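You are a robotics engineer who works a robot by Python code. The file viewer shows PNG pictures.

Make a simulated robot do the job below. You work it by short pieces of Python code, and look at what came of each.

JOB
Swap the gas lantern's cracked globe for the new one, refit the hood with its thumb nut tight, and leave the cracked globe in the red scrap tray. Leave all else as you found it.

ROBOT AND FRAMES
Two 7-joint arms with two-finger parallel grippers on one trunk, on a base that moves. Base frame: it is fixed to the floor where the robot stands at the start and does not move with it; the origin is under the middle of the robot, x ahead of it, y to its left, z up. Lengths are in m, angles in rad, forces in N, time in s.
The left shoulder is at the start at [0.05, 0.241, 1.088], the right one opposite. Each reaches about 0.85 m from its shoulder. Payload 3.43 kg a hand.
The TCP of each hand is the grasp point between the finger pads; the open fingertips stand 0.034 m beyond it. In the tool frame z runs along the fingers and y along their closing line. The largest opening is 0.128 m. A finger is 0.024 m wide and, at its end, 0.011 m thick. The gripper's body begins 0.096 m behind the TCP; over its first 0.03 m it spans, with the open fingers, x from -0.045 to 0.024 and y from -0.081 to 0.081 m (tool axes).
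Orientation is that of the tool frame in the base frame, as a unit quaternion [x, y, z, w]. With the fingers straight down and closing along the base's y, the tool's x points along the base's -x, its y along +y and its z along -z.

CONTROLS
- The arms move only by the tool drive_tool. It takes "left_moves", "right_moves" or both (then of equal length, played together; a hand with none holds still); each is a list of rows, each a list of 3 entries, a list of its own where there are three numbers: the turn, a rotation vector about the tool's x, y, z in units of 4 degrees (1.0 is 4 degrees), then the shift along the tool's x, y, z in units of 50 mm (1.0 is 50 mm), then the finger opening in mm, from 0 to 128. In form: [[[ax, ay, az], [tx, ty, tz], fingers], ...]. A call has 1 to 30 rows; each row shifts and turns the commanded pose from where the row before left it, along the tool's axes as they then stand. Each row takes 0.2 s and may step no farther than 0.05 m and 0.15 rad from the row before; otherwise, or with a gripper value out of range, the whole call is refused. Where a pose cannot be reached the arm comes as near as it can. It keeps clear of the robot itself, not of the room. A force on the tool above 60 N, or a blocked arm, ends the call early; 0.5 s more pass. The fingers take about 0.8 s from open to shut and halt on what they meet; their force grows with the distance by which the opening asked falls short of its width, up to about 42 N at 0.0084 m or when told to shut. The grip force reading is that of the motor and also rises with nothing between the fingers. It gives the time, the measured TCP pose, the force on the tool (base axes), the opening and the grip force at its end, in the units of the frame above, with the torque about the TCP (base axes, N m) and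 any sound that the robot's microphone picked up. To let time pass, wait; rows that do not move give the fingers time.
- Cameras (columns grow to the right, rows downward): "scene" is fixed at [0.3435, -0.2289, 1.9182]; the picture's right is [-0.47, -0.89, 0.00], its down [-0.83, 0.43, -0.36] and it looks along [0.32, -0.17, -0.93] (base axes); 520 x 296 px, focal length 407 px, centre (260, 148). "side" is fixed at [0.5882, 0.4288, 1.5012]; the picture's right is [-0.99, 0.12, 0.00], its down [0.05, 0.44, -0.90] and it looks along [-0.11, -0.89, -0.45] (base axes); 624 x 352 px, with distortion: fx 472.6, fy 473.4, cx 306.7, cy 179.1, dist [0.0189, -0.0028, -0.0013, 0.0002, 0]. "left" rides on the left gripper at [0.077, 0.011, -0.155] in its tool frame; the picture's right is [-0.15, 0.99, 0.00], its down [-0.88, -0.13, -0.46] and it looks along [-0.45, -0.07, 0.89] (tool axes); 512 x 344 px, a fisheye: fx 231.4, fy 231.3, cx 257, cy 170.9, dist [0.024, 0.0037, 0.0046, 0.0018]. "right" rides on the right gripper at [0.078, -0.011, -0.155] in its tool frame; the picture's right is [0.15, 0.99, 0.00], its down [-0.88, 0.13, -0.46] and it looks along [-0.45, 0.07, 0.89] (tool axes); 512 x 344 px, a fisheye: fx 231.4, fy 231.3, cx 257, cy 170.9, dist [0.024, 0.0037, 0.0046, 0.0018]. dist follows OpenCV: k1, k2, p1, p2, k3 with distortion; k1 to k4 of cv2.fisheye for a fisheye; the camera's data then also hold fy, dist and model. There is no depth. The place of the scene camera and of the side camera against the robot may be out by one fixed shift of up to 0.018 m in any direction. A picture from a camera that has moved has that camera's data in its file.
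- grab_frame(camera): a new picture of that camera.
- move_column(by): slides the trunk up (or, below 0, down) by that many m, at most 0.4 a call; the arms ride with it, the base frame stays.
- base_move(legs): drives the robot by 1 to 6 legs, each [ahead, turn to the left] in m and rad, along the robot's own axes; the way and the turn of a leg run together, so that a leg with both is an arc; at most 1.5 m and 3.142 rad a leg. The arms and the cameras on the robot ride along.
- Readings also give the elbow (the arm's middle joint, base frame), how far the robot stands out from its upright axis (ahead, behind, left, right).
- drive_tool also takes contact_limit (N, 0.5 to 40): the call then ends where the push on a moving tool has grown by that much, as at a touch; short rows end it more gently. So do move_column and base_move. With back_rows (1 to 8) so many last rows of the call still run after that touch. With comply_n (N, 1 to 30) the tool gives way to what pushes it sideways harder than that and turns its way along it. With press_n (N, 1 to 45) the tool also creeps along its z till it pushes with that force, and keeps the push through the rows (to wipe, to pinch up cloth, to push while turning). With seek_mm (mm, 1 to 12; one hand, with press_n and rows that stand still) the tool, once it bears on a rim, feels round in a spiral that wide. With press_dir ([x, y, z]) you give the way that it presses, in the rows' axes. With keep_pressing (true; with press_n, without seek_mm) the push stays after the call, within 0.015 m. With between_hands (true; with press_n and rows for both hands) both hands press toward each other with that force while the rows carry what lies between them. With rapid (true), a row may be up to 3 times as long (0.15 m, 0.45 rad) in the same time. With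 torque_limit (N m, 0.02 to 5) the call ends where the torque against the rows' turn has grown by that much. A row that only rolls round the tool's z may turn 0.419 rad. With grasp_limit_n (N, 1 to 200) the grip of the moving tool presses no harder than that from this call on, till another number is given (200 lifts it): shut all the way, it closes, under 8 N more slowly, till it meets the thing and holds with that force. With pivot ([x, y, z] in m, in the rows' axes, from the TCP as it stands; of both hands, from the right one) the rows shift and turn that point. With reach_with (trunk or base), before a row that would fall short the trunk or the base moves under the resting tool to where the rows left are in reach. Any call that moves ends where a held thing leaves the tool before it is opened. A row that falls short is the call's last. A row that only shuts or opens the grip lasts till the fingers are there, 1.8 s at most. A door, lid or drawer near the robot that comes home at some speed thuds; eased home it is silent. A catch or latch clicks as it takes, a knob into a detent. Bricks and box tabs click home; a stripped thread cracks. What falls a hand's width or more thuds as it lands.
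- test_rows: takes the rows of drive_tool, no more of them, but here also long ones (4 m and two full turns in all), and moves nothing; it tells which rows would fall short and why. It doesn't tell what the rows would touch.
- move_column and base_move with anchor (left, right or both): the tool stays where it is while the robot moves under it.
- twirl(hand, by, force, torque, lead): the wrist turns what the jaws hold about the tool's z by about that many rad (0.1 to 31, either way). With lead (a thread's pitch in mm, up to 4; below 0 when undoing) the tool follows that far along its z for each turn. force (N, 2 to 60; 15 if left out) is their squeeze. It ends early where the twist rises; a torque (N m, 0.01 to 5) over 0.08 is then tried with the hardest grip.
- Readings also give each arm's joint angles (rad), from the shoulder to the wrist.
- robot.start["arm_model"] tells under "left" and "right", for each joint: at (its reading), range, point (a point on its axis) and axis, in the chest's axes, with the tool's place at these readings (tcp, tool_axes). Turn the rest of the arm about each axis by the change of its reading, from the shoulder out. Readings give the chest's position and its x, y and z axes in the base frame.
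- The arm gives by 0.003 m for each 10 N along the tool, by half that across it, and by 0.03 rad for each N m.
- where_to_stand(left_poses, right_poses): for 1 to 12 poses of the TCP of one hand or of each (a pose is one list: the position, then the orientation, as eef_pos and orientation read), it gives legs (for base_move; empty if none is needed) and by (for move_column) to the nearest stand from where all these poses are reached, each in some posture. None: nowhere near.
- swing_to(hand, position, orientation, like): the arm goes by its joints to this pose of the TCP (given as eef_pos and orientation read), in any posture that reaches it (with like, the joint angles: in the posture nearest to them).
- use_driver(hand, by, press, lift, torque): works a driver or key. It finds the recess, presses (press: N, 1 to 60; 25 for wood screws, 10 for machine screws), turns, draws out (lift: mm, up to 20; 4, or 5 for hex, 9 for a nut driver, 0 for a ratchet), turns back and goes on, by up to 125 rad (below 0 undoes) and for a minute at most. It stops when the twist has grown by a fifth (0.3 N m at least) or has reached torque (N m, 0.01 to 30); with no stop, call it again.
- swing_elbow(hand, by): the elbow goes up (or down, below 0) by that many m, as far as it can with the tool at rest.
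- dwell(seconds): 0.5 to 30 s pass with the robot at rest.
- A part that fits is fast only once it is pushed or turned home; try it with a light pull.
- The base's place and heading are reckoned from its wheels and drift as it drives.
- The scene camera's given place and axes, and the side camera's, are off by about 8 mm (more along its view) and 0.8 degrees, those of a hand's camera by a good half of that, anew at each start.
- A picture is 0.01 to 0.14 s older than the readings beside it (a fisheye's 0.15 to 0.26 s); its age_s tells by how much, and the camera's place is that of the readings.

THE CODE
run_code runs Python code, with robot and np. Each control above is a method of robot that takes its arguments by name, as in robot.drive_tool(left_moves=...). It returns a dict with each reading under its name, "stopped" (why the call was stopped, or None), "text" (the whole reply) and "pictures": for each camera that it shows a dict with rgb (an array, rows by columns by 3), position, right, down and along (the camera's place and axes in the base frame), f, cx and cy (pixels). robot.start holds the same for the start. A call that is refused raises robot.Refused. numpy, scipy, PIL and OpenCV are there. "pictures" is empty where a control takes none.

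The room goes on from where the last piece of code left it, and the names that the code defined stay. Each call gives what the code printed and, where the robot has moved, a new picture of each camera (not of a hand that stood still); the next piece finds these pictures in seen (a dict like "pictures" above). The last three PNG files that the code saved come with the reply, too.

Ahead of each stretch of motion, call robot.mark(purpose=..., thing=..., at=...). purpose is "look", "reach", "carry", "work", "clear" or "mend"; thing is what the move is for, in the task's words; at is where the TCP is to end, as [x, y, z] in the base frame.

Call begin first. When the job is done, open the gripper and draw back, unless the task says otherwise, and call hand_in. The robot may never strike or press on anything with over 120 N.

Request:
begin()

```text
The code runs in /workdir/runs/start0.
t: 0.0
left_eef_pos: [0.3057, -0.0061, 1.287]
left_orientation: [-0.001, 1.0, -0.002, 0.001]
left_contact_force: [0.2, 0.2, 0.3]
left_wrist_torque: [0.04, 0.04, 0.03]
left_finger_gap: 0.1283
left_grasp_force: 0.1
left_joint angles: [2.798, -0.023, -1.951, 0.951, -0.342, 2.011, -2.121]
left_elbow: [0.1623, 0.2138, 1.38]
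right_eef_pos: [0.3598, -0.3593, 1.2298]
right_orientation: [0.0, 1.0, 0.001, 0.0]
right_contact_force: [0.5, 0.4, 0.0]
right_wrist_torque: [0.0, 0.0, -0.04]
right_finger_gap: 0.128
right_grasp_force: 0.1
right_joint angles: [-0.159, 2.431, 0.648, 1.342, -0.737, 2.011, -2.806]
right_elbow: [0.106, -0.4341, 1.327]
trunk travel left (down, up): [-0.259, 0.142]
robot x, y, heading: [0.0035, 0.0006, -0.001]
stands out: [0.404, 0.28, 0.297, 0.506]
chest position: [0.0001, -0.0003, 1.0886]
chest axes: [[1.0, 0.0, 0.0], [0.0, 1.0, 0.0], [0.0, 0.0, 1.0]]
at 0 s; pictures: scene, right, left, side
```

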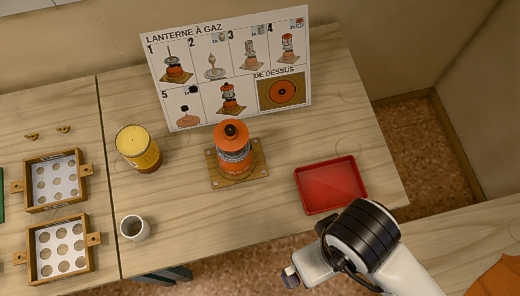

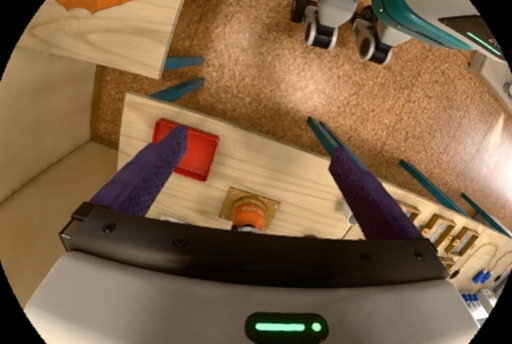

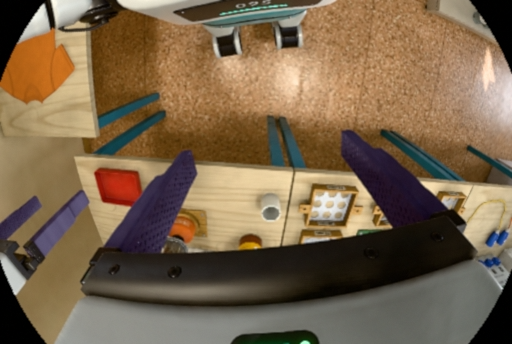

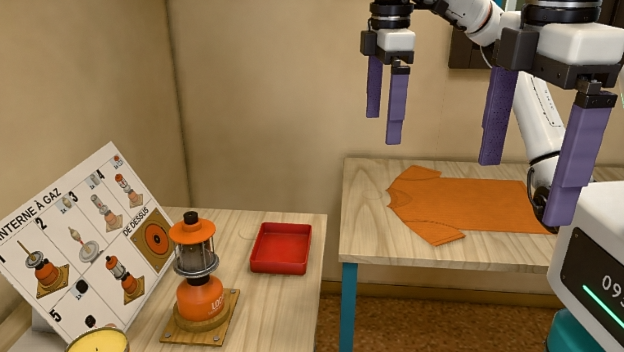

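```python
from PIL import Image
import cv2, json
print({k:(v if k not in('pictures','arm_model','text') else '...') for k,v in robot.start.items()})
P=robot.start['pictures']
for k,v in P.items():
    print(k,{a:(b if a!='rgb' else b.shape) for a,b in v.items()})
def crop(img,box,s,name):
    x0,y0,x1,y1=box
    im=Image.fromarray(img[y0:y1,x0:x1]).resize(((x1-x0)*s,(y1-y0)*s),Image.BICUBIC); im.save(name)
crop(P['scene']['rgb'],(130,0,330,140),6,'a.png')
crop(P['scene']['rgb'],(100,100,380,260),5,'b.png')
crop(P['side']['rgb'],(0,130,330,352),4,'c.png')
```

```text
{'stopped': None, 'text': '...', 't': 0.0, 'left_eef_pos': [0.3057, -0.0061, 1.287], 'left_orientation': [-0.001, 1.0, -0.002, 0.001], 'left_contact_force': [0.2, 0.2, 0.3], 'left_wrist_torque': [0.04, 0.04, 0.03], 'left_finger_gap': 0.1283, 'left_grasp_force': 0.1, 'left_joint angles': [2.798, -0.023, -1.951, 0.951, -0.342, 2.011, -2.121], 'left_elbow': [0.1623, 0.2138, 1.38], 'right_eef_pos': [0.3598, -0.3593, 1.2298], 'right_orientation': [0.0, 1.0, 0.001, 0.0], 'right_contact_force': [0.5, 0.4, 0.0], 'right_wrist_torque': [0.0, 0.0, -0.04], 'right_finger_gap': 0.128, 'right_grasp_force': 0.1, 'right_joint angles': [-0.159, 2.431, 0.648, 1.342, -0.737, 2.011, -2.806], 'right_elbow': [0.106, -0.4341, 1.327], 'trunk travel left (down, up)': [-0.259, 0.142], 'robot x, y, heading': [0.0035, 0.0006, -0.001], 'stands out': [0.404, 0.28, 0.297, 0.506], 'chest position': [0.0001, -0.0003, 1.0886], 'chest axes': [[1.0, 0.0, 0.0], [0.0, 1.0, 0.0], [0.0, 0.0, 1.0]], 'pictures': '...', 'arm_model': '...'}
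scene {'position': array([ 0.3435, -0.2289,  1.9182]), 'right': array([-0.4655, -0.885 ,  0.    ]), 'down': array([-0.8265,  0.4347, -0.3577]), 'along': array([ 0.3166, -0.1665, -0.9338]), 'f': 406.6, 'cx': 260.0, 'cy': 148.0, 'age_s': 0.101, 'rgb': (296, 520, 3)}
right {'position': array([ 0.2815, -0.3719,  1.3856]), 'right': array([-0.145 ,  0.9894,  0.0015]), 'down': array([0.8803, 0.1283, 0.4567]), 'along': array([ 0.4517,  0.0676, -0.8896]), 'f': 231.4, 'cx': 257.0, 'cy': 170.9, 'fy': 231.3, 'dist': array([0.024 , 0.0037, 0.0046, 0.0018]), 'model': 'fisheye', 'age_s': 0.253, 'rgb': (344, 512, 3)}
left {'position': array([0.2275, 0.0058, 1.4411]), 'right': array([ 0.1446,  0.9895, -0.0016]), 'down': array([ 0.8801, -0.1279,  0.4571]), 'along': array([ 0.4521, -0.0675, -0.8895]), 'f': 231.4, 'cx': 257.0, 'cy': 170.9, 'fy': 231.3, 'dist': array([0.024 , 0.0037, 0.0046, 0.0018]), 'model': 'fisheye', 'age_s': 0.223, 'rgb': (344, 512, 3)}
side {'position': array([0.5882, 0.4288, 1.5012]), 'right': array([-0.993 ,  0.1178,  0.    ]), 'down': array([ 0.0525,  0.4429, -0.895 ]), 'along': array([-0.1054, -0.8888, -0.446 ]), 'f': 472.6, 'cx': 306.7, 'cy': 179.1, 'fy': 473.4, 'dist': array([ 0.0189, -0.0028, -0.0013,  0.0002,  0.    ]), 'model': 'radial', 'age_s': 0.091, 'rgb': (352, 624, 3)}
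at 0 s; pictures: a.png, b.png, c.png
```

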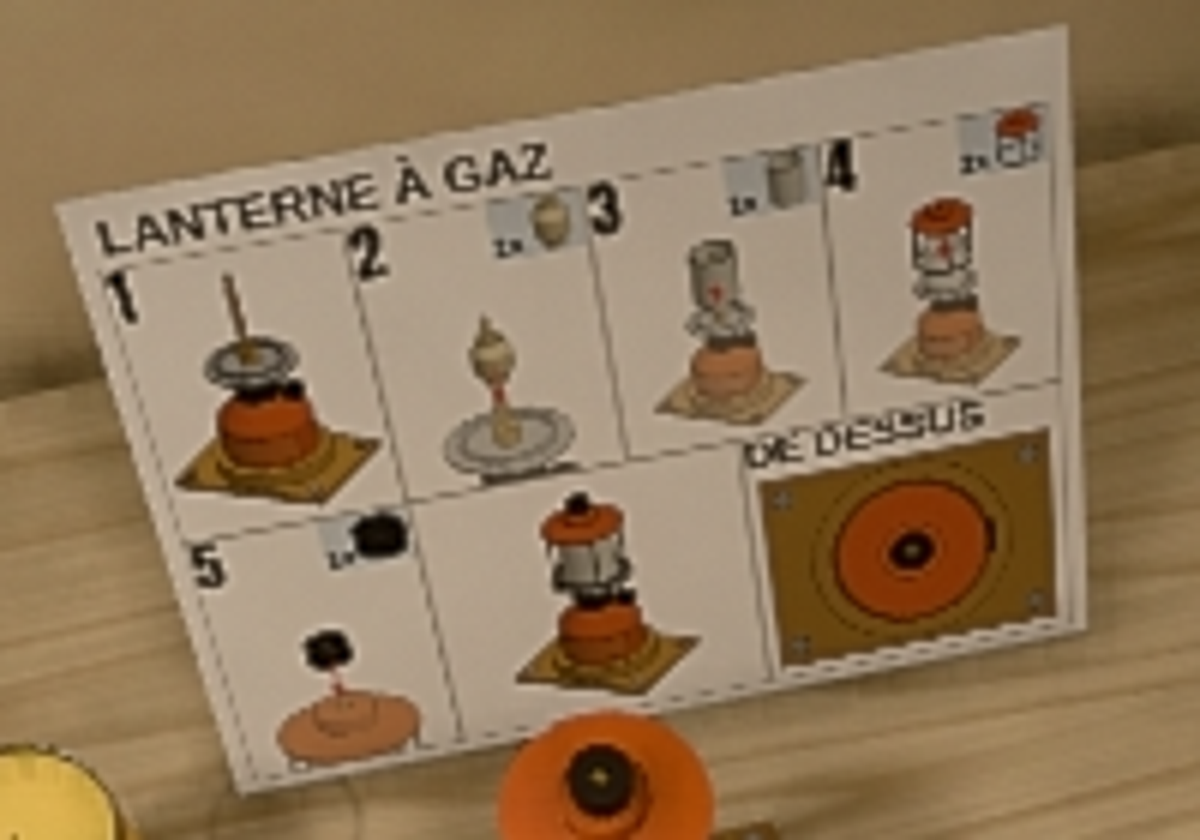

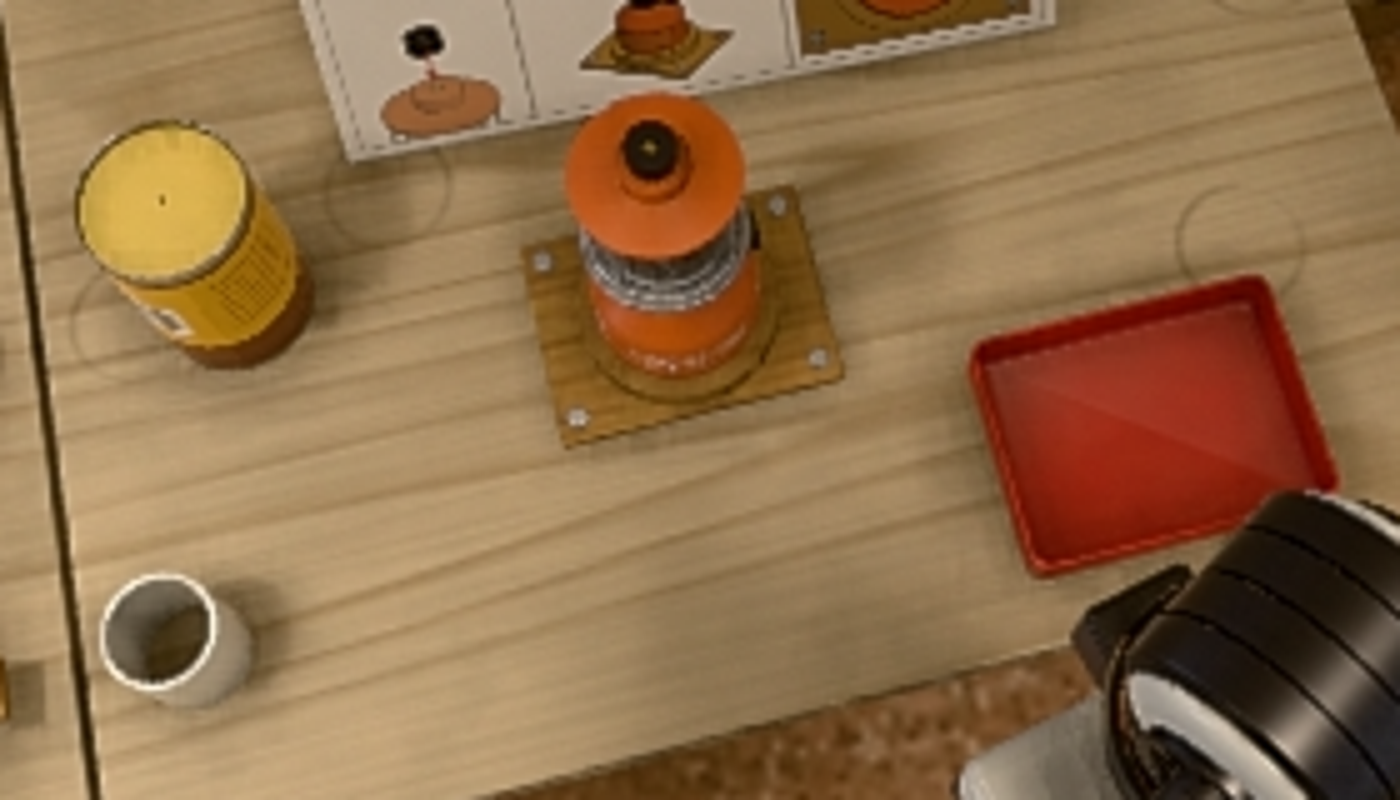

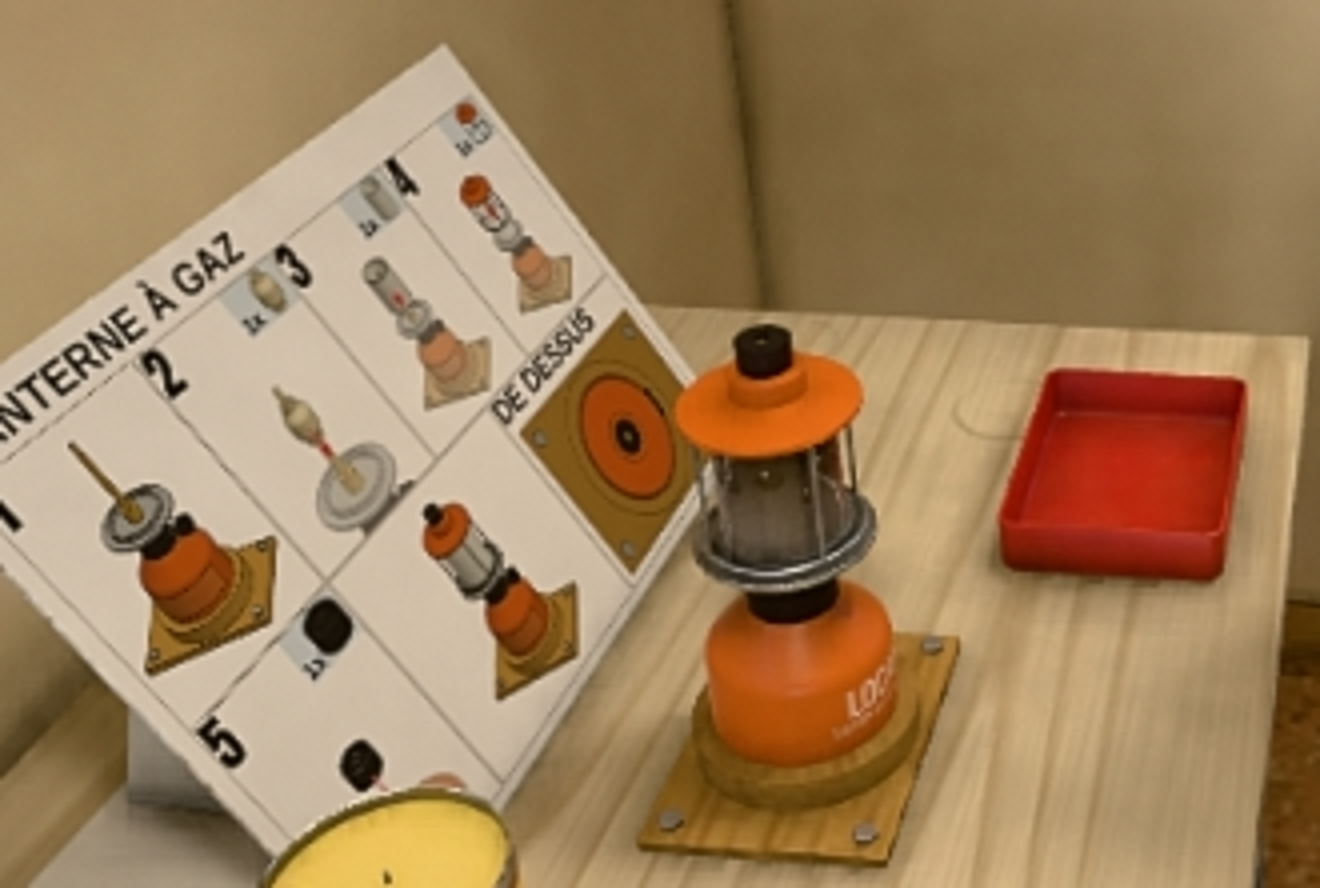

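```python
from scipy.spatial.transform import Rotation as Rot
def axes(c): return np.array([c['right'],c['down'],c['along']])
def Kof(c): return np.array([[c['f'],0,c['cx']],[0,c.get('fy',c['f']),c['cy']],[0,0,1.]])
def ray(c,uv):
    p=np.array(uv,float).reshape(-1,1,2); K=Kof(c)
    if c.get('model')=='fisheye': n=cv2.fisheye.undistortPoints(p,K,np.array(c['dist'],float))
    elif 'dist' in c: n=cv2.undistortPoints(p,K,np.array(c['dist'],float))
    else: n=cv2.undistortPoints(p,K,np.zeros(5))
    n=n.reshape(-1,2); d=np.c_[n,np.ones(len(n))]@axes(c); d/=np.linalg.norm(d,axis=1)[:,None]
    return d[0] if np.ndim(uv)==1 else d
def proj(c,X):
    X=np.array(X,float); q=(X.reshape(-1,3)-c['position'])@axes(c).T; K=Kof(c)
    if c.get('model')=='fisheye':
        r=np.hypot(q[:,0],q[:,1]); th=np.arctan2(r,q[:,2]); k=c['dist']
        td=th*(1+k[0]*th**2+k[1]*th**4+k[2]*th**6+k[3]*th**8)
        uv=np.c_[K[0,0]*td*q[:,0]/r+K[0,2],K[1,1]*td*q[:,1]/r+K[1,2]]
    else:
        uv=cv2.projectPoints(q,np.zeros(3),np.zeros(3),K,np.array(c.get('dist',np.zeros(5)),float))[0].reshape(-1,2)
    return uv[0] if X.ndim==1 else uv
def tri(obs):
    A=np.zeros((3,3));b=np.zeros(3)
    for c,uv in obs:
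        d=ray(c,uv);M=np.eye(3)-np.outer(d,d);A+=M;b+=M@c['position']
    X=np.linalg.solve(A,b)
    return X,[np.round(proj(c,X)-np.array(uv),1) for c,uv in obs]
def onz(c,uv,z):
    d=ray(c,uv); return c['position']+d*((z-c['position'][2])/d[...,2])[...,None] if d.ndim>1 else c['position']+d*(z-c['position'][2])/d[2]
def avg(cam,n=8):
    fs=[robot.grab_frame(camera=cam) for _ in range(n)]
    ps=[f['pictures'][cam] for f in fs]
    c=dict(ps[-1]); c['rgb']=np.clip(np.mean([p['rgb'].astype(float) for p in ps],0)+.5,0,255).astype(np.uint8); return c
from PIL import ImageDraw
def zoom(c,box,s,name,pts=None,grid=10,gain=1.0,lines=None):
    img=c['rgb']; x0,y0,x1,y1=box
    a=img[y0:y1,x0:x1]
    if gain!=1: a=(255*(a/255.)**(1/gain)).astype(np.uint8)
    im=Image.fromarray(a).resize(((x1-x0)*s,(y1-y0)*s),Image.BICUBIC); d=ImageDraw.Draw(im)
    T=lambda u,v:((u-x0+.5)*s,(v-y0+.5)*s)
    if grid:
        for u in range((x0//grid+1)*grid,x1,grid):
            X,_=T(u,0); d.line([X,0,X,8],fill=(0,255,255)); d.text((X+2,8),str(u),fill=(0,255,255))
        for v in range((y0//grid+1)*grid,y1,grid):
            _,Y=T(0,v); d.line([0,Y,8,Y],fill=(0,255,255)); d.text((10,Y-5),str(v),fill=(0,255,255))
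    if pts is not None:
        for u,v in pts:
            X,Y=T(u,v); d.ellipse([X-1.5,Y-1.5,X+1.5,Y+1.5],fill=(0,255,0))
    im.save(name)
S0={k:avg(k) for k in ['scene','side','left','right']}
print(robot.grab_frame(camera='scene').keys(), robot.grab_frame(camera='scene').get('t'))
zoom(S0['scene'],(195,110,285,200),11,'a.png')
zoom(S0['side'],(150,200,250,352),7,'b.png',gain=1.3)
zoom(S0['scene'],(105,200,165,255),14,'c.png')
```

```text
dict_keys(['stopped', 'text', 'taken', 'pictures']) None
at 0 s; pictures: a.png, b.png, c.png
```

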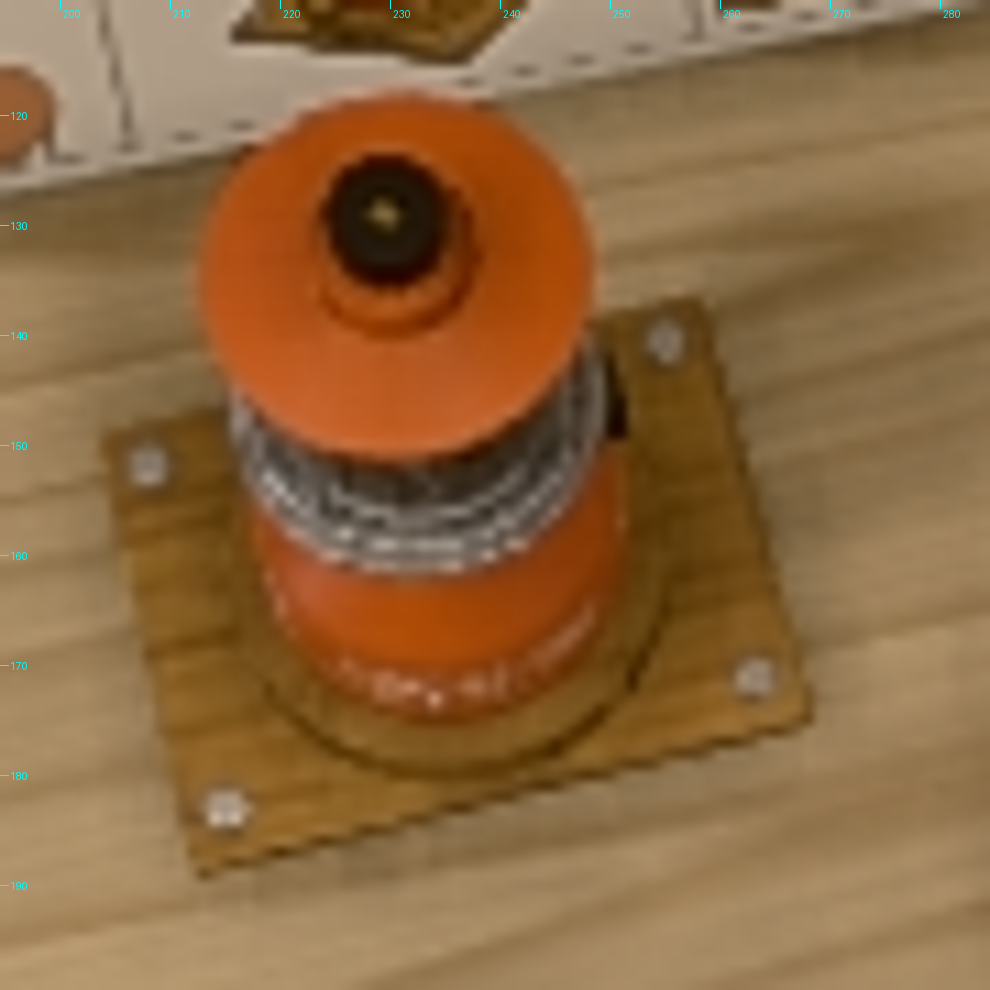

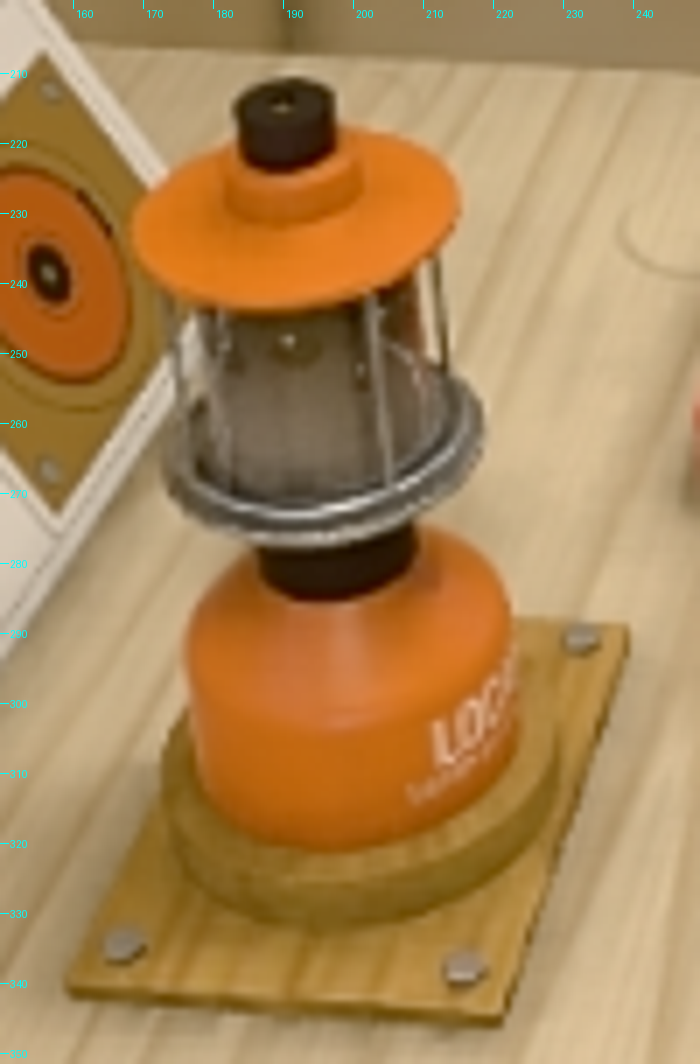

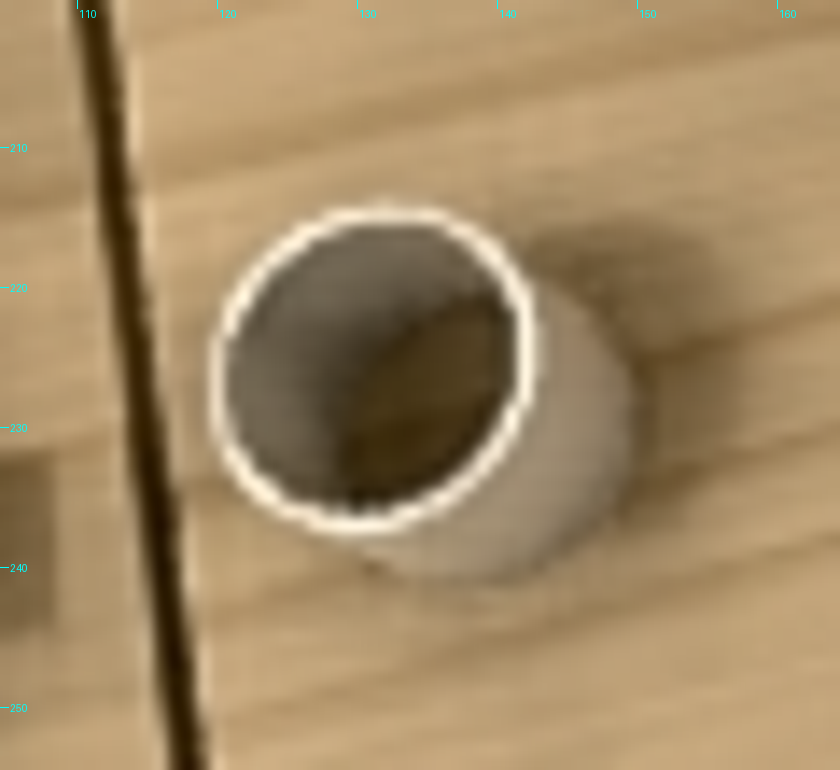

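```python
sc,sd,L0,R0=S0['scene'],S0['side'],S0['left'],S0['right']
pts={'nut top':[(229.4,128.9),(189.8,214.8)],
 'screw FL':[(215,183),(215.8,337.7)],'screw BL':[(208,151.8),(167.2,334.5)],'screw FR':[(263.1,171.2),(232.4,290.6)],
 'hoodc':[(230.5,134.7),(191.8,230.8)]}
for k,(a,b) in pts.items(): print(k,*tri([(sc,a),(sd,b)]))
zoom(R0,(140,100,380,245),6,'a.png')
zoom(L0,(80,150,300,265),6,'b.png')
zoom(sd,(230,200,340,290),9,'c.png')
```

```text
nut top [ 0.71291435 -0.34254939  1.05297294] [array([-0.2, -0.4]), array([0.5, 0.2])]
screw FL [ 0.68103771 -0.26432587  0.82390908] [array([-0.1, -0.2]), array([0.3, 0.1])]
screw BL [ 0.775326   -0.28662396  0.82142349] [array([-0.1, -0.2]), array([0.3, 0.1])]
screw FR [ 0.65107981 -0.39979858  0.82262742] [array([-0.2, -0.8]), array([1. , 0.3])]
hoodc [ 0.7129862  -0.34277872  1.01801749] [array([-0.2, -0.4]), array([0.5, 0.2])]
at 0 s; pictures: a.png, b.png, c.png
```

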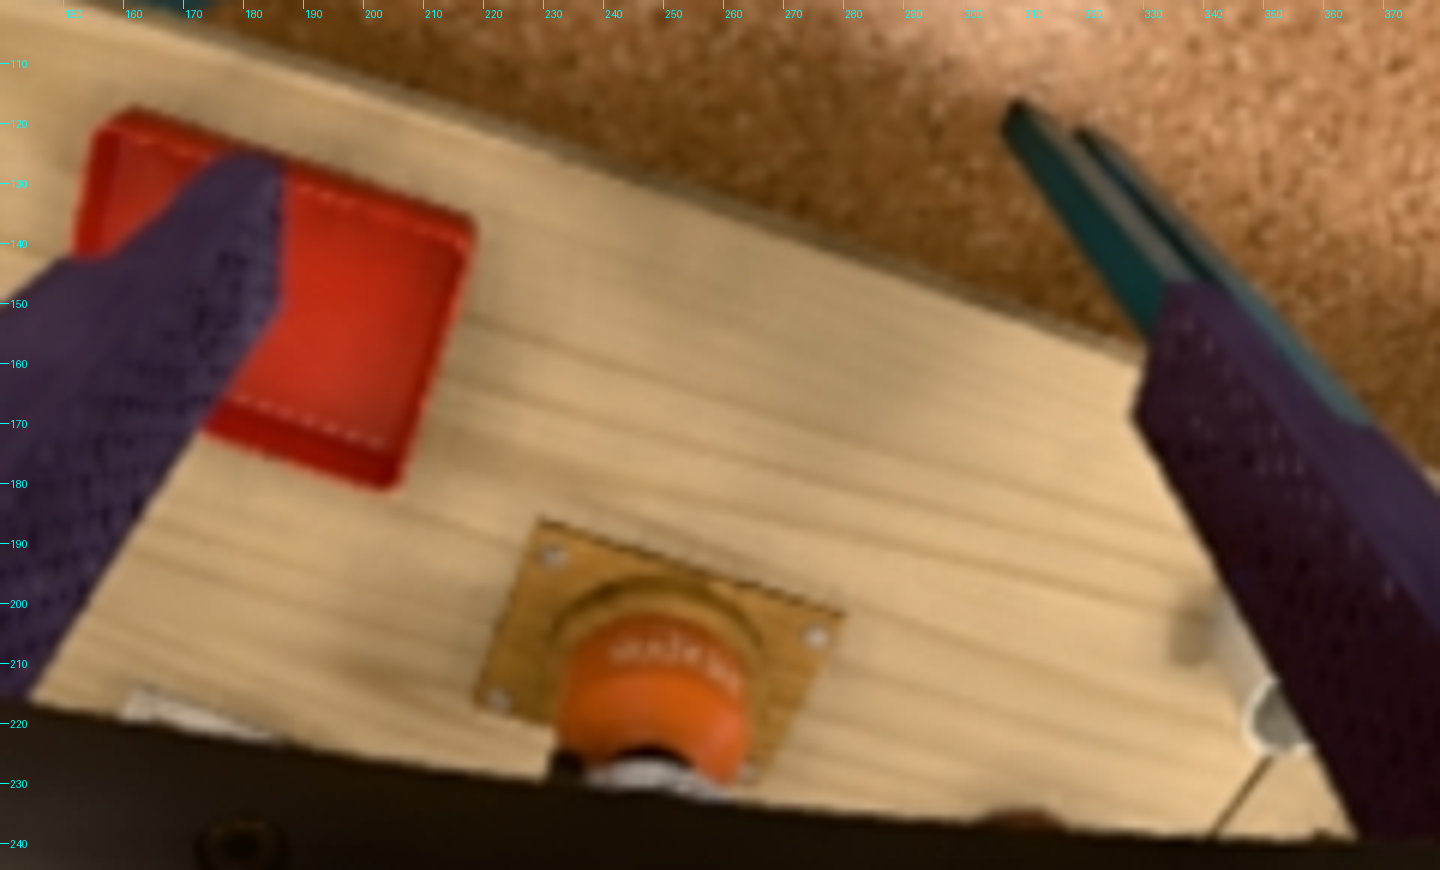

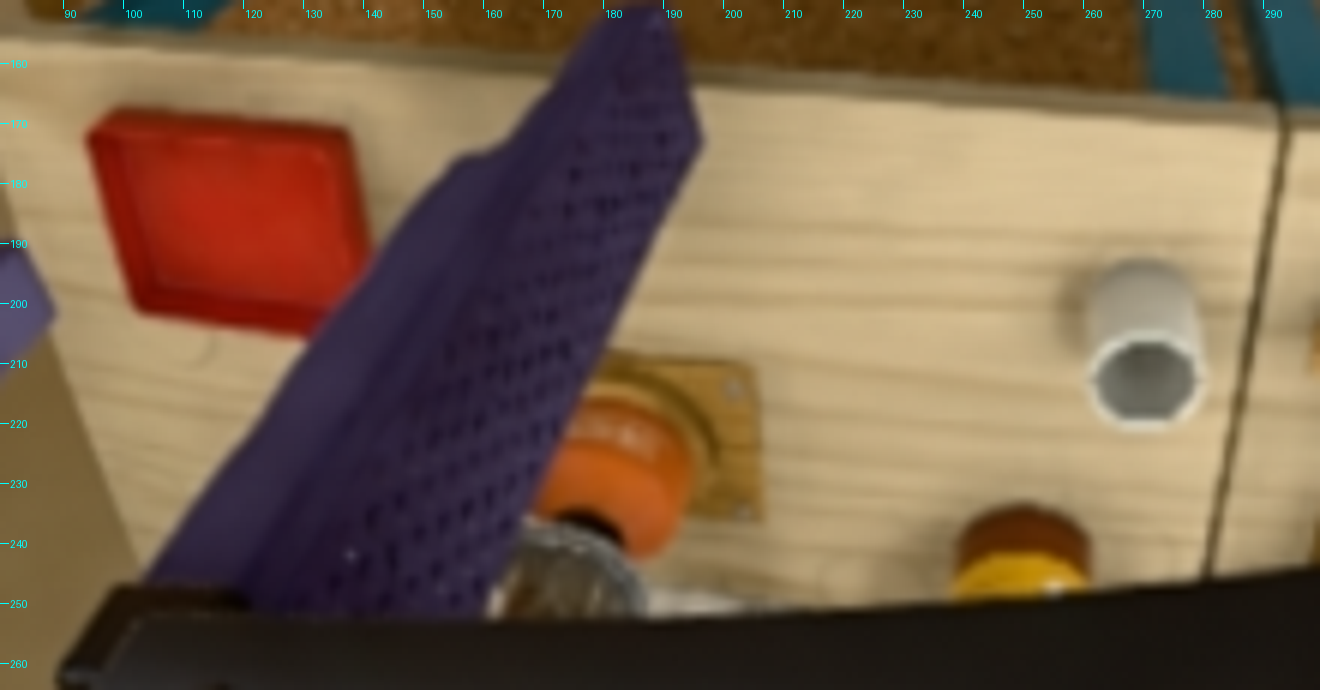

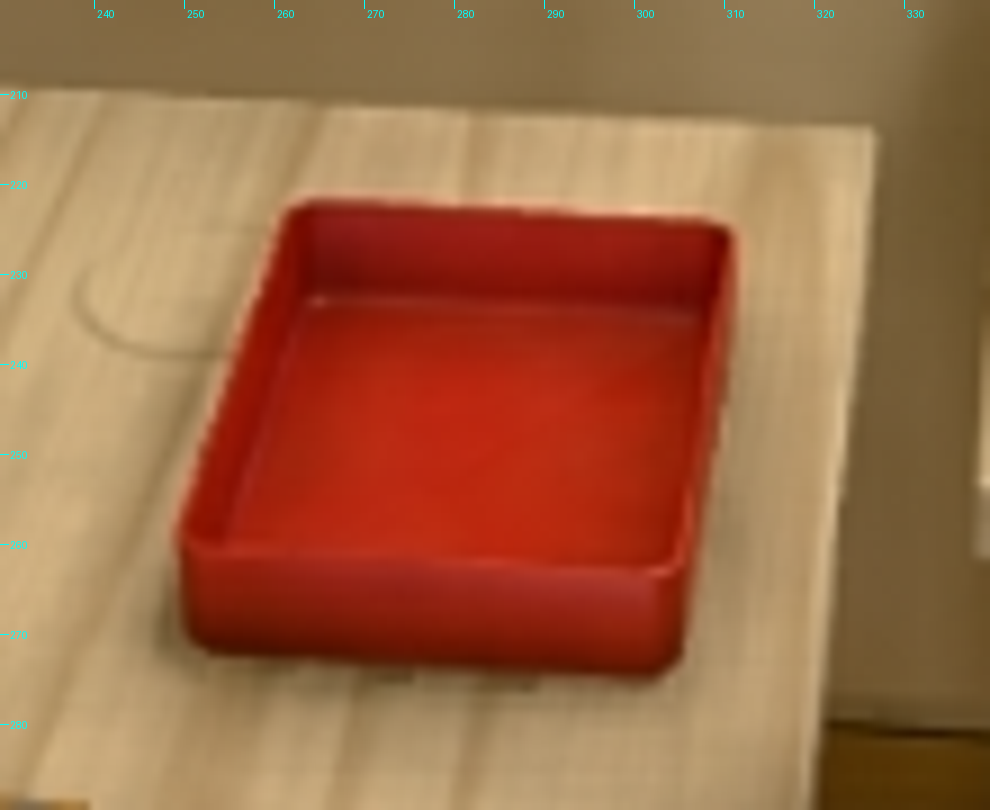

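```python
print('FL',tri([(L0,(201.8,214)),(R0,(275.6,205.6))]))
print('FL4',tri([(L0,(201.8,214)),(R0,(275.6,205.6)),(sc,(215,183)),(sd,(215.8,337.7))]))
print('FR',tri([(R0,(231.6,192)),(sc,(263.1,171.2)),(sd,(232.4,290.6))]))
print('newglobe top',tri([(L0,(270.3,213.1)),(sc,(131.1,225.9))]))
print('newglobe top',tri([(L0,(270.3,213.1)),(R0,(353.5,219))]))
for z in [0.81]:
    print('globe bottom',onz(sc,(139,229.8),z))
    for n,uv in [('table FRcorner',(326.7,213.5))]: print(n,onz(sd,uv,z))
    for n,uv in [('table FR',(410,206)),('table front',(120,280)),('table back',(96,75)),('cardL',(170,132)),('cardR',(311,104)),('candle',(148,160))]: print(n,onz(sc,uv,z))
print('tray',tri([(sc,(294,169.5)),(sd,(249.5,259.5))]),tri([(sc,(353,154.5)),(sd,(262,222))]),tri([(sc,(306.5,215.5)),(sd,(305,262.8))]))
print('card top R',tri([(sc,(307.5,4.2)),(sd,(111,141))]))
print('card bot R',tri([(sc,(311,104.5)),(sd,(178,232))]))
print('candle',tri([(sc,(133,140)),(sd,(98,344))]))
# sizes
print('hood dia',np.linalg.norm(onz(sc,(212.5,135.5),1.018)-onz(sc,(248.6,134),1.018)))
print('nut dia',np.linalg.norm(onz(sc,(223.8,129),1.053)-onz(sc,(235.3,129),1.053)))
print('globe dia',np.linalg.norm(onz(sc,(119.4,226.5),.89)-onz(sc,(142.8,224.3),.89)))
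def zonaxis(c,uv,xy):
    d=ray(c,uv);p=c['position'];t=np.dot(np.array(xy)-p[:2],d[:2])/np.dot(d[:2],d[:2]);return (p+t*d)[2]
A=np.array([.7129,-.3427])
for n,uv in [('hood rim',(191.8,230.8)),('plate',(195.5,262))]: print(n,zonaxis(sd,uv,A))
def circ(xy,r,z,n=40):
    a=np.linspace(0,2*np.pi,n,endpoint=False); return np.c_[xy[0]+r*np.cos(a),xy[1]+r*np.sin(a),np.full(n,z)]
cs=[(.013,1.053),(.013,1.037),(.018,1.037),(.018,1.025),(.043,1.018),(.044,.947),(.044,.940)]
zoom(sd,(160,200,230,290),12,'a.png',pts=proj(sd,np.vstack([circ(A,r,z) for r,z in cs])),gain=1.3)
zoom(sd,(160,200,230,290),12,'b.png',gain=1.5)
print(robot.start['arm_model']['right'])
```

```text
FL (array([ 0.68218573, -0.25534098,  0.81542687]), [array([-0.1, -0.6]), array([-0. ,  0.6])])
FL4 (array([ 0.67956671, -0.25912942,  0.82294026]), [array([-1.7,  0.3]), array([-0.9,  1.2]), array([-1.5,  1.2]), array([1. , 2.4])])
FR (array([ 0.64919591, -0.39603907,  0.82387027]), [array([-1.6,  1. ]), array([-1.1,  0.3]), array([1.8, 0.9])])
newglobe top (array([ 0.66359837, -0.02051132,  0.87460232]), [array([-0.9, -0.5]), array([-1.3, -0.1])])
newglobe top (array([ 0.66626796, -0.0180303 ,  0.87016963]), [array([-0.1, -0.8]), array([-0. ,  0.7])])
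globe bottom [ 0.66177219 -0.02580672  0.81      ]
table FRcorner [ 0.39396824 -0.72303956  0.81      ]
table FR [ 0.37385302 -0.71387121  0.81      ]
table front [0.56363868 0.06594931 0.81      ]
table back [ 1.17536407 -0.0856371   0.81      ]
cardL [ 0.88832041 -0.21409505  0.81      ]
cardR [ 0.77392214 -0.63071659  0.81      ]
candle [ 0.83687548 -0.12315971  0.81      ]
tray (array([ 0.61039406, -0.47428449,  0.84732368]), [array([-0.4, -1.3]), array([1.6, 0.4])]) (array([ 0.57472405, -0.64552496,  0.84059072]), [array([-0.6, -1.8]), array([1.9, 0.5])]) (array([ 0.4839738 , -0.44021891,  0.85188264]), [array([-0.5, -1.9]), array([2.2, 0.5])])
card top R (array([ 0.92533795, -0.67141689,  1.07623662]), [array([-0.5, -1.1]), array([1.2, 0.5])])
card bot R (array([ 0.77975632, -0.62385276,  0.83505387]), [array([-2. , -4.9]), array([6.1, 1.8])])
candle (array([ 0.83389864, -0.12501246,  0.96847317]), [array([-0. , -0.1]), array([0.2, 0. ])])
hood dia 0.08665540845422272
nut dia 0.026682035679279074
globe dia 0.05869278853934616
hood rim 1.0185951669187605
plate 0.9471670051401461
{'at': [-0.15865, 2.43055, 0.64787, 1.34286, -0.73705, 2.00992, -2.80579], 'range': [[-1.15192, 2.96706], [-0.40143, 2.56563], [-2.56563, 2.56563], [0.03491, 2.51327], [-2.86234, 2.86234], [-2.00713, 2.00713], [-3.00197, 3.00197]], 'point': [[0.05, -0.1768, 0.0], [0.05, -0.2412, 0.0], [0.0611, -0.3018, 0.0696], [0.1041, -0.4343, 0.2372], [0.1846, -0.4205, 0.2914], [0.359, -0.3597, 0.3781], [0.359, -0.3597, 0.3231]], 'axis': [[0.0, -1.0, 0.0], [-0.9874, 0.0, 0.158], [0.1197, -0.6526, 0.7482], [-0.5136, 0.6042, 0.6092], [0.8547, 0.2979, 0.4252], [-0.3296, 0.9441, 0.0012], [-0.0003, 0.0011, -1.0]], 'slides': [False, False, False, False, False, False, False], 'tcp': [0.3589, -0.3595, 0.1421], 'tool_axes':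 [[-1.0, -0.0001, 0.0003], [-0.0001, 1.0, 0.0011], [-0.0003, 0.0011, -1.0]]}
at 0 s; pictures: a.png, b.png
```

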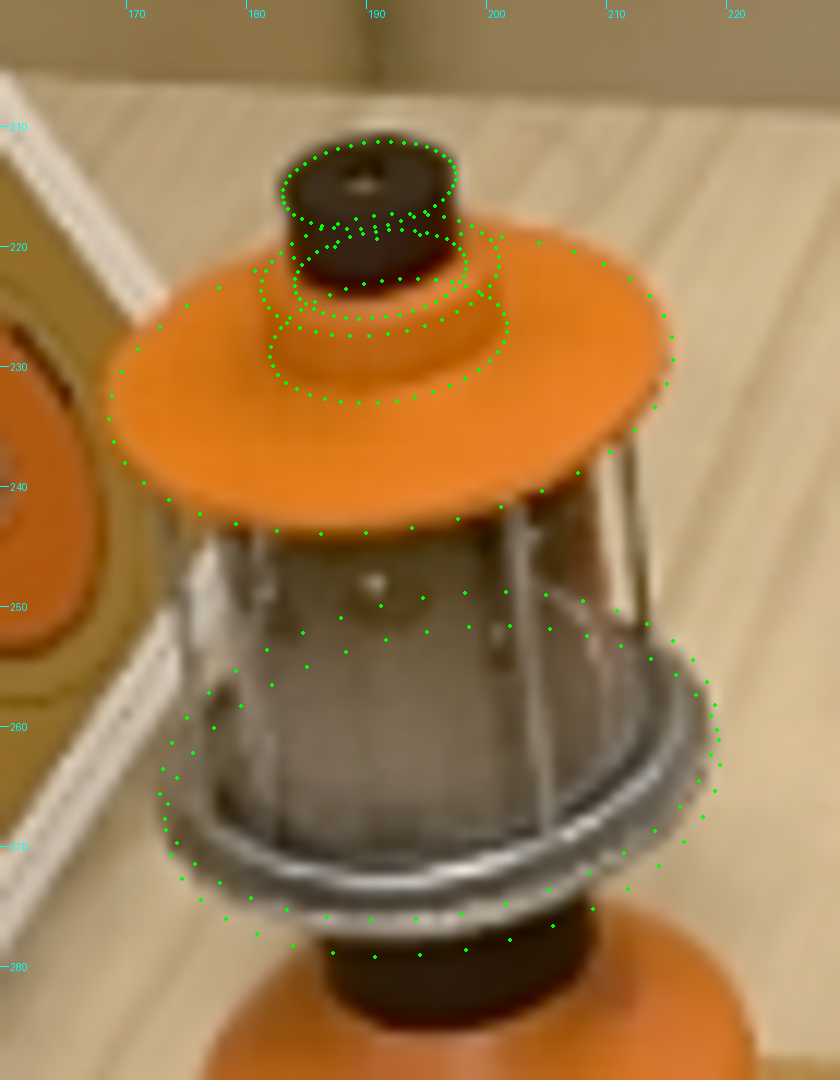

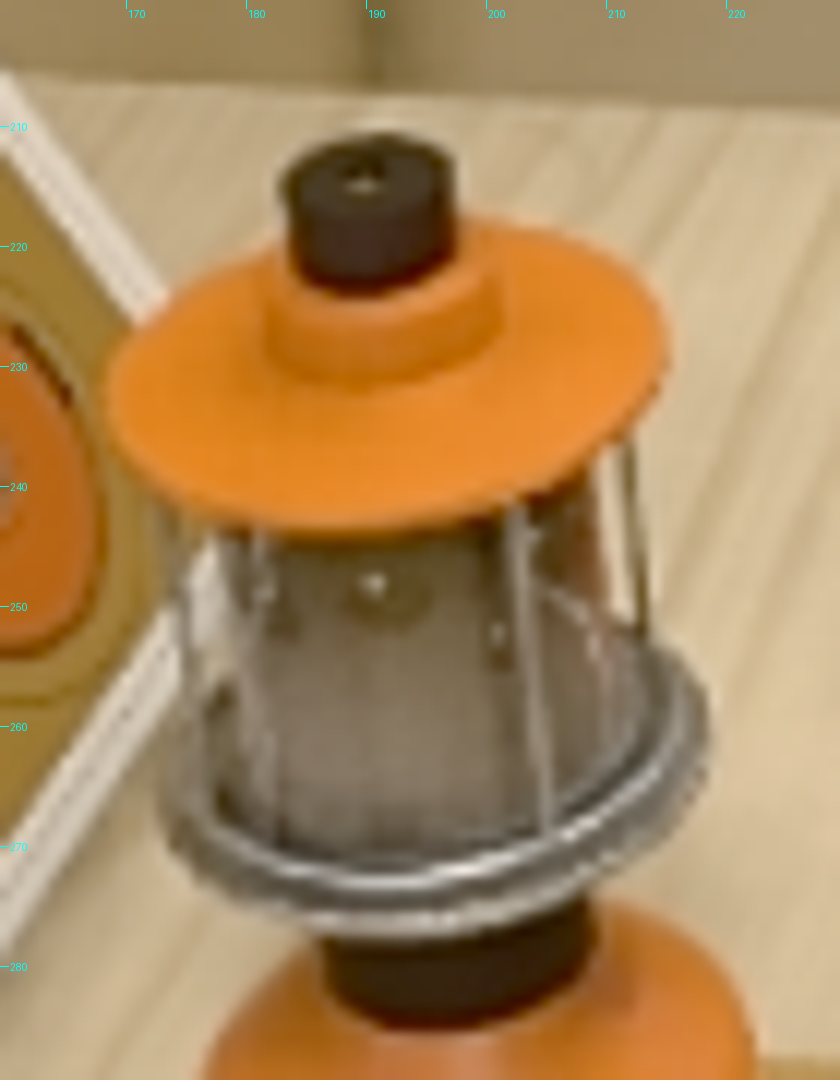

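```python
qd=[0,1,0,0]
def qyaw(deg): return (Rot.from_euler('z',deg,degrees=True)*Rot.from_quat([0,1,0,0])).as_quat()
poses=[[.713,-.343,1.075]+qd,[.713,-.343,1.19]+qd,[.664,-.02,.88]+qd,[.53,-.545,.88]+qd,[.58,-.3,.847]+qd,[.713,-.343,1.0]+qd]
r=robot.where_to_stand(right_poses=poses); print(r)
# robot's wheels and table legs on the floor
for n,uv in [('wheel R',(228,55)),('wheel L',(290,48)),('leg1',(272,117)),('leg2',(283,118)),('legR',(165,112)),('leg other table',(158,95))]: print(n,onz(L0,uv,0.02))
print('chest front',onz(L0,(255,22),1.0))
zoom(L0,(150,0,370,180),5,'a.png',grid=20)
AM=robot.start['arm_model']
def fk(q,hand='right'):
    m=AM[hand];T=np.eye(4);pts=[]
    for i in range(7):
        a=np.array(m['axis'][i]);p=np.array(m['point'][i]);pts.append(T[:3,:3]@p+T[:3,3])
        R=Rot.from_rotvec(a/np.linalg.norm(a)*(q[i]-m['at'][i])).as_matrix();G=np.eye(4);G[:3,:3]=R;G[:3,3]=p-R@p;T=T@G
    return T[:3,:3]@np.array(m['tcp'])+T[:3,3],T[:3,:3]@np.array(m['tool_axes']).T,pts
from scipy.optimize import least_squares
def ik(p,R,q0,hand='right'):
    rg=np.array(AM[hand]['range']);q0=np.clip(q0,rg[:,0]+1e-3,rg[:,1]-1e-3)
    def f(q):
        P,RR,_=fk(q,hand);return np.r_[(P-p)*10,Rot.from_matrix(RR@R.T).as_rotvec()*2,(q-q0)*.01]
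    s=least_squares(f,q0,bounds=(rg[:,0],rg[:,1]));P,RR,pts=fk(s.x,hand);return s.x,np.linalg.norm(P-p),pts
m=AM['right'];pp=np.array(m['point']);print(np.linalg.norm(pp[3]-pp[1]),np.linalg.norm(pp[5]-pp[3]))
for dx in [.18,.22,.25]:
  print(dx)
  for ps in poses:
    q,e,pts=ik(np.array(ps[:3])-[dx,0,1.0886+.13],Rot.from_quat(ps[3:]).as_matrix(),np.array(m['at']));print(np.round(q,2),round(e,4),np.round(pts[3]+[dx,0,1.2186],2))
```

```text
{'stopped': None, 'text': 'legs: [[0.0, -0.321], [0.2372, 0.0], [0.0, 0.321]]\nby: 0.1', 'legs': [[0.0, -0.321], [0.2372, 0.0], [0.0, 0.321]], 'by': 0.1, 'pictures': {}}
wheel R [ 0.16671601 -0.15995001  0.02      ]
wheel L [0.17645316 0.20633187 0.02      ]
leg1 [0.58739521 0.04592625 0.02      ]
leg2 [0.60298023 0.11393556 0.02      ]
legR [ 0.43699426 -0.63232303  0.02      ]
leg other table [ 0.31707465 -0.65092716  0.02      ]
chest front [0.1554791  0.01201367 1.        ]
0.3106094976010875 0.30065259021002966
0.18
[-0.84  2.49  0.6   1.34 -0.89  1.31 -2.82] 0.0 [ 0.43 -0.42  1.38]
[-0.72  2.57  0.66  1.14 -0.81  1.59 -2.9 ] 0.0 [ 0.42 -0.4   1.41]
[-1.15  2.57  0.83  1.96 -1.44  0.64 -1.91] 0.0993 [ 0.48 -0.4   1.32]
[-1.11  1.56  0.79  1.69 -1.64  1.26 -3.  ] 0.0023 [ 0.24 -0.55  1.21]
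[-1.14  2.33  0.51  1.93 -1.52  0.79 -2.21] 0.0 [ 0.44 -0.46  1.29]
[-0.96  2.48  0.58  1.39 -0.95  1.15 -2.79] 0.0 [ 0.45 -0.42  1.35]
0.22
[-0.72  2.4   0.56  1.55 -0.95  1.29 -2.74] 0.0 [ 0.44 -0.44  1.38]
[-0.59  2.48  0.62  1.36 -0.84  1.55 -2.82] 0.0 [ 0.42 -0.42  1.42]
[-1.15  2.57  0.84  2.03 -1.48  0.66 -1.83] 0.0898 [ 0.52 -0.4   1.32]
[ 0.51  1.73 -0.98  1.81 -1.55  1.09 -3.  ] 0.002 [ 0.26 -0.55  1.25]
[-1.14  2.21  0.52  2.08 -1.68  0.85 -2.09] 0.0 [ 0.45 -0.48  1.28]
[-0.86  2.39  0.53  1.59 -1.03  1.12 -2.7 ] 0.0 [ 0.46 -0.45  1.36]
0.25
[-0.64  2.33  0.53  1.69 -0.99  1.28 -2.67] 0.0 [ 0.45 -0.46  1.39]
[-0.5   2.41  0.6   1.5  -0.86  1.55 -2.76] 0.0 [ 0.43 -0.44  1.42]
[-1.15  2.57  0.84  2.09 -1.52  0.67 -1.76] 0.0841 [ 0.55 -0.4   1.32]
[ 0.65  1.81 -1.17  1.89 -1.56  1.04 -3.  ] 0.0023 [ 0.27 -0.55  1.27]
[-1.14  2.12  0.52  2.18 -1.79  0.89 -2.02] 0.0 [ 0.46 -0.5   1.27]
[-0.79  2.32  0.5   1.73 -1.09  1.11 -2.63] 0.0 [ 0.47 -0.46  1.36]
at 0 s; pictures: scene, side, a.png
```

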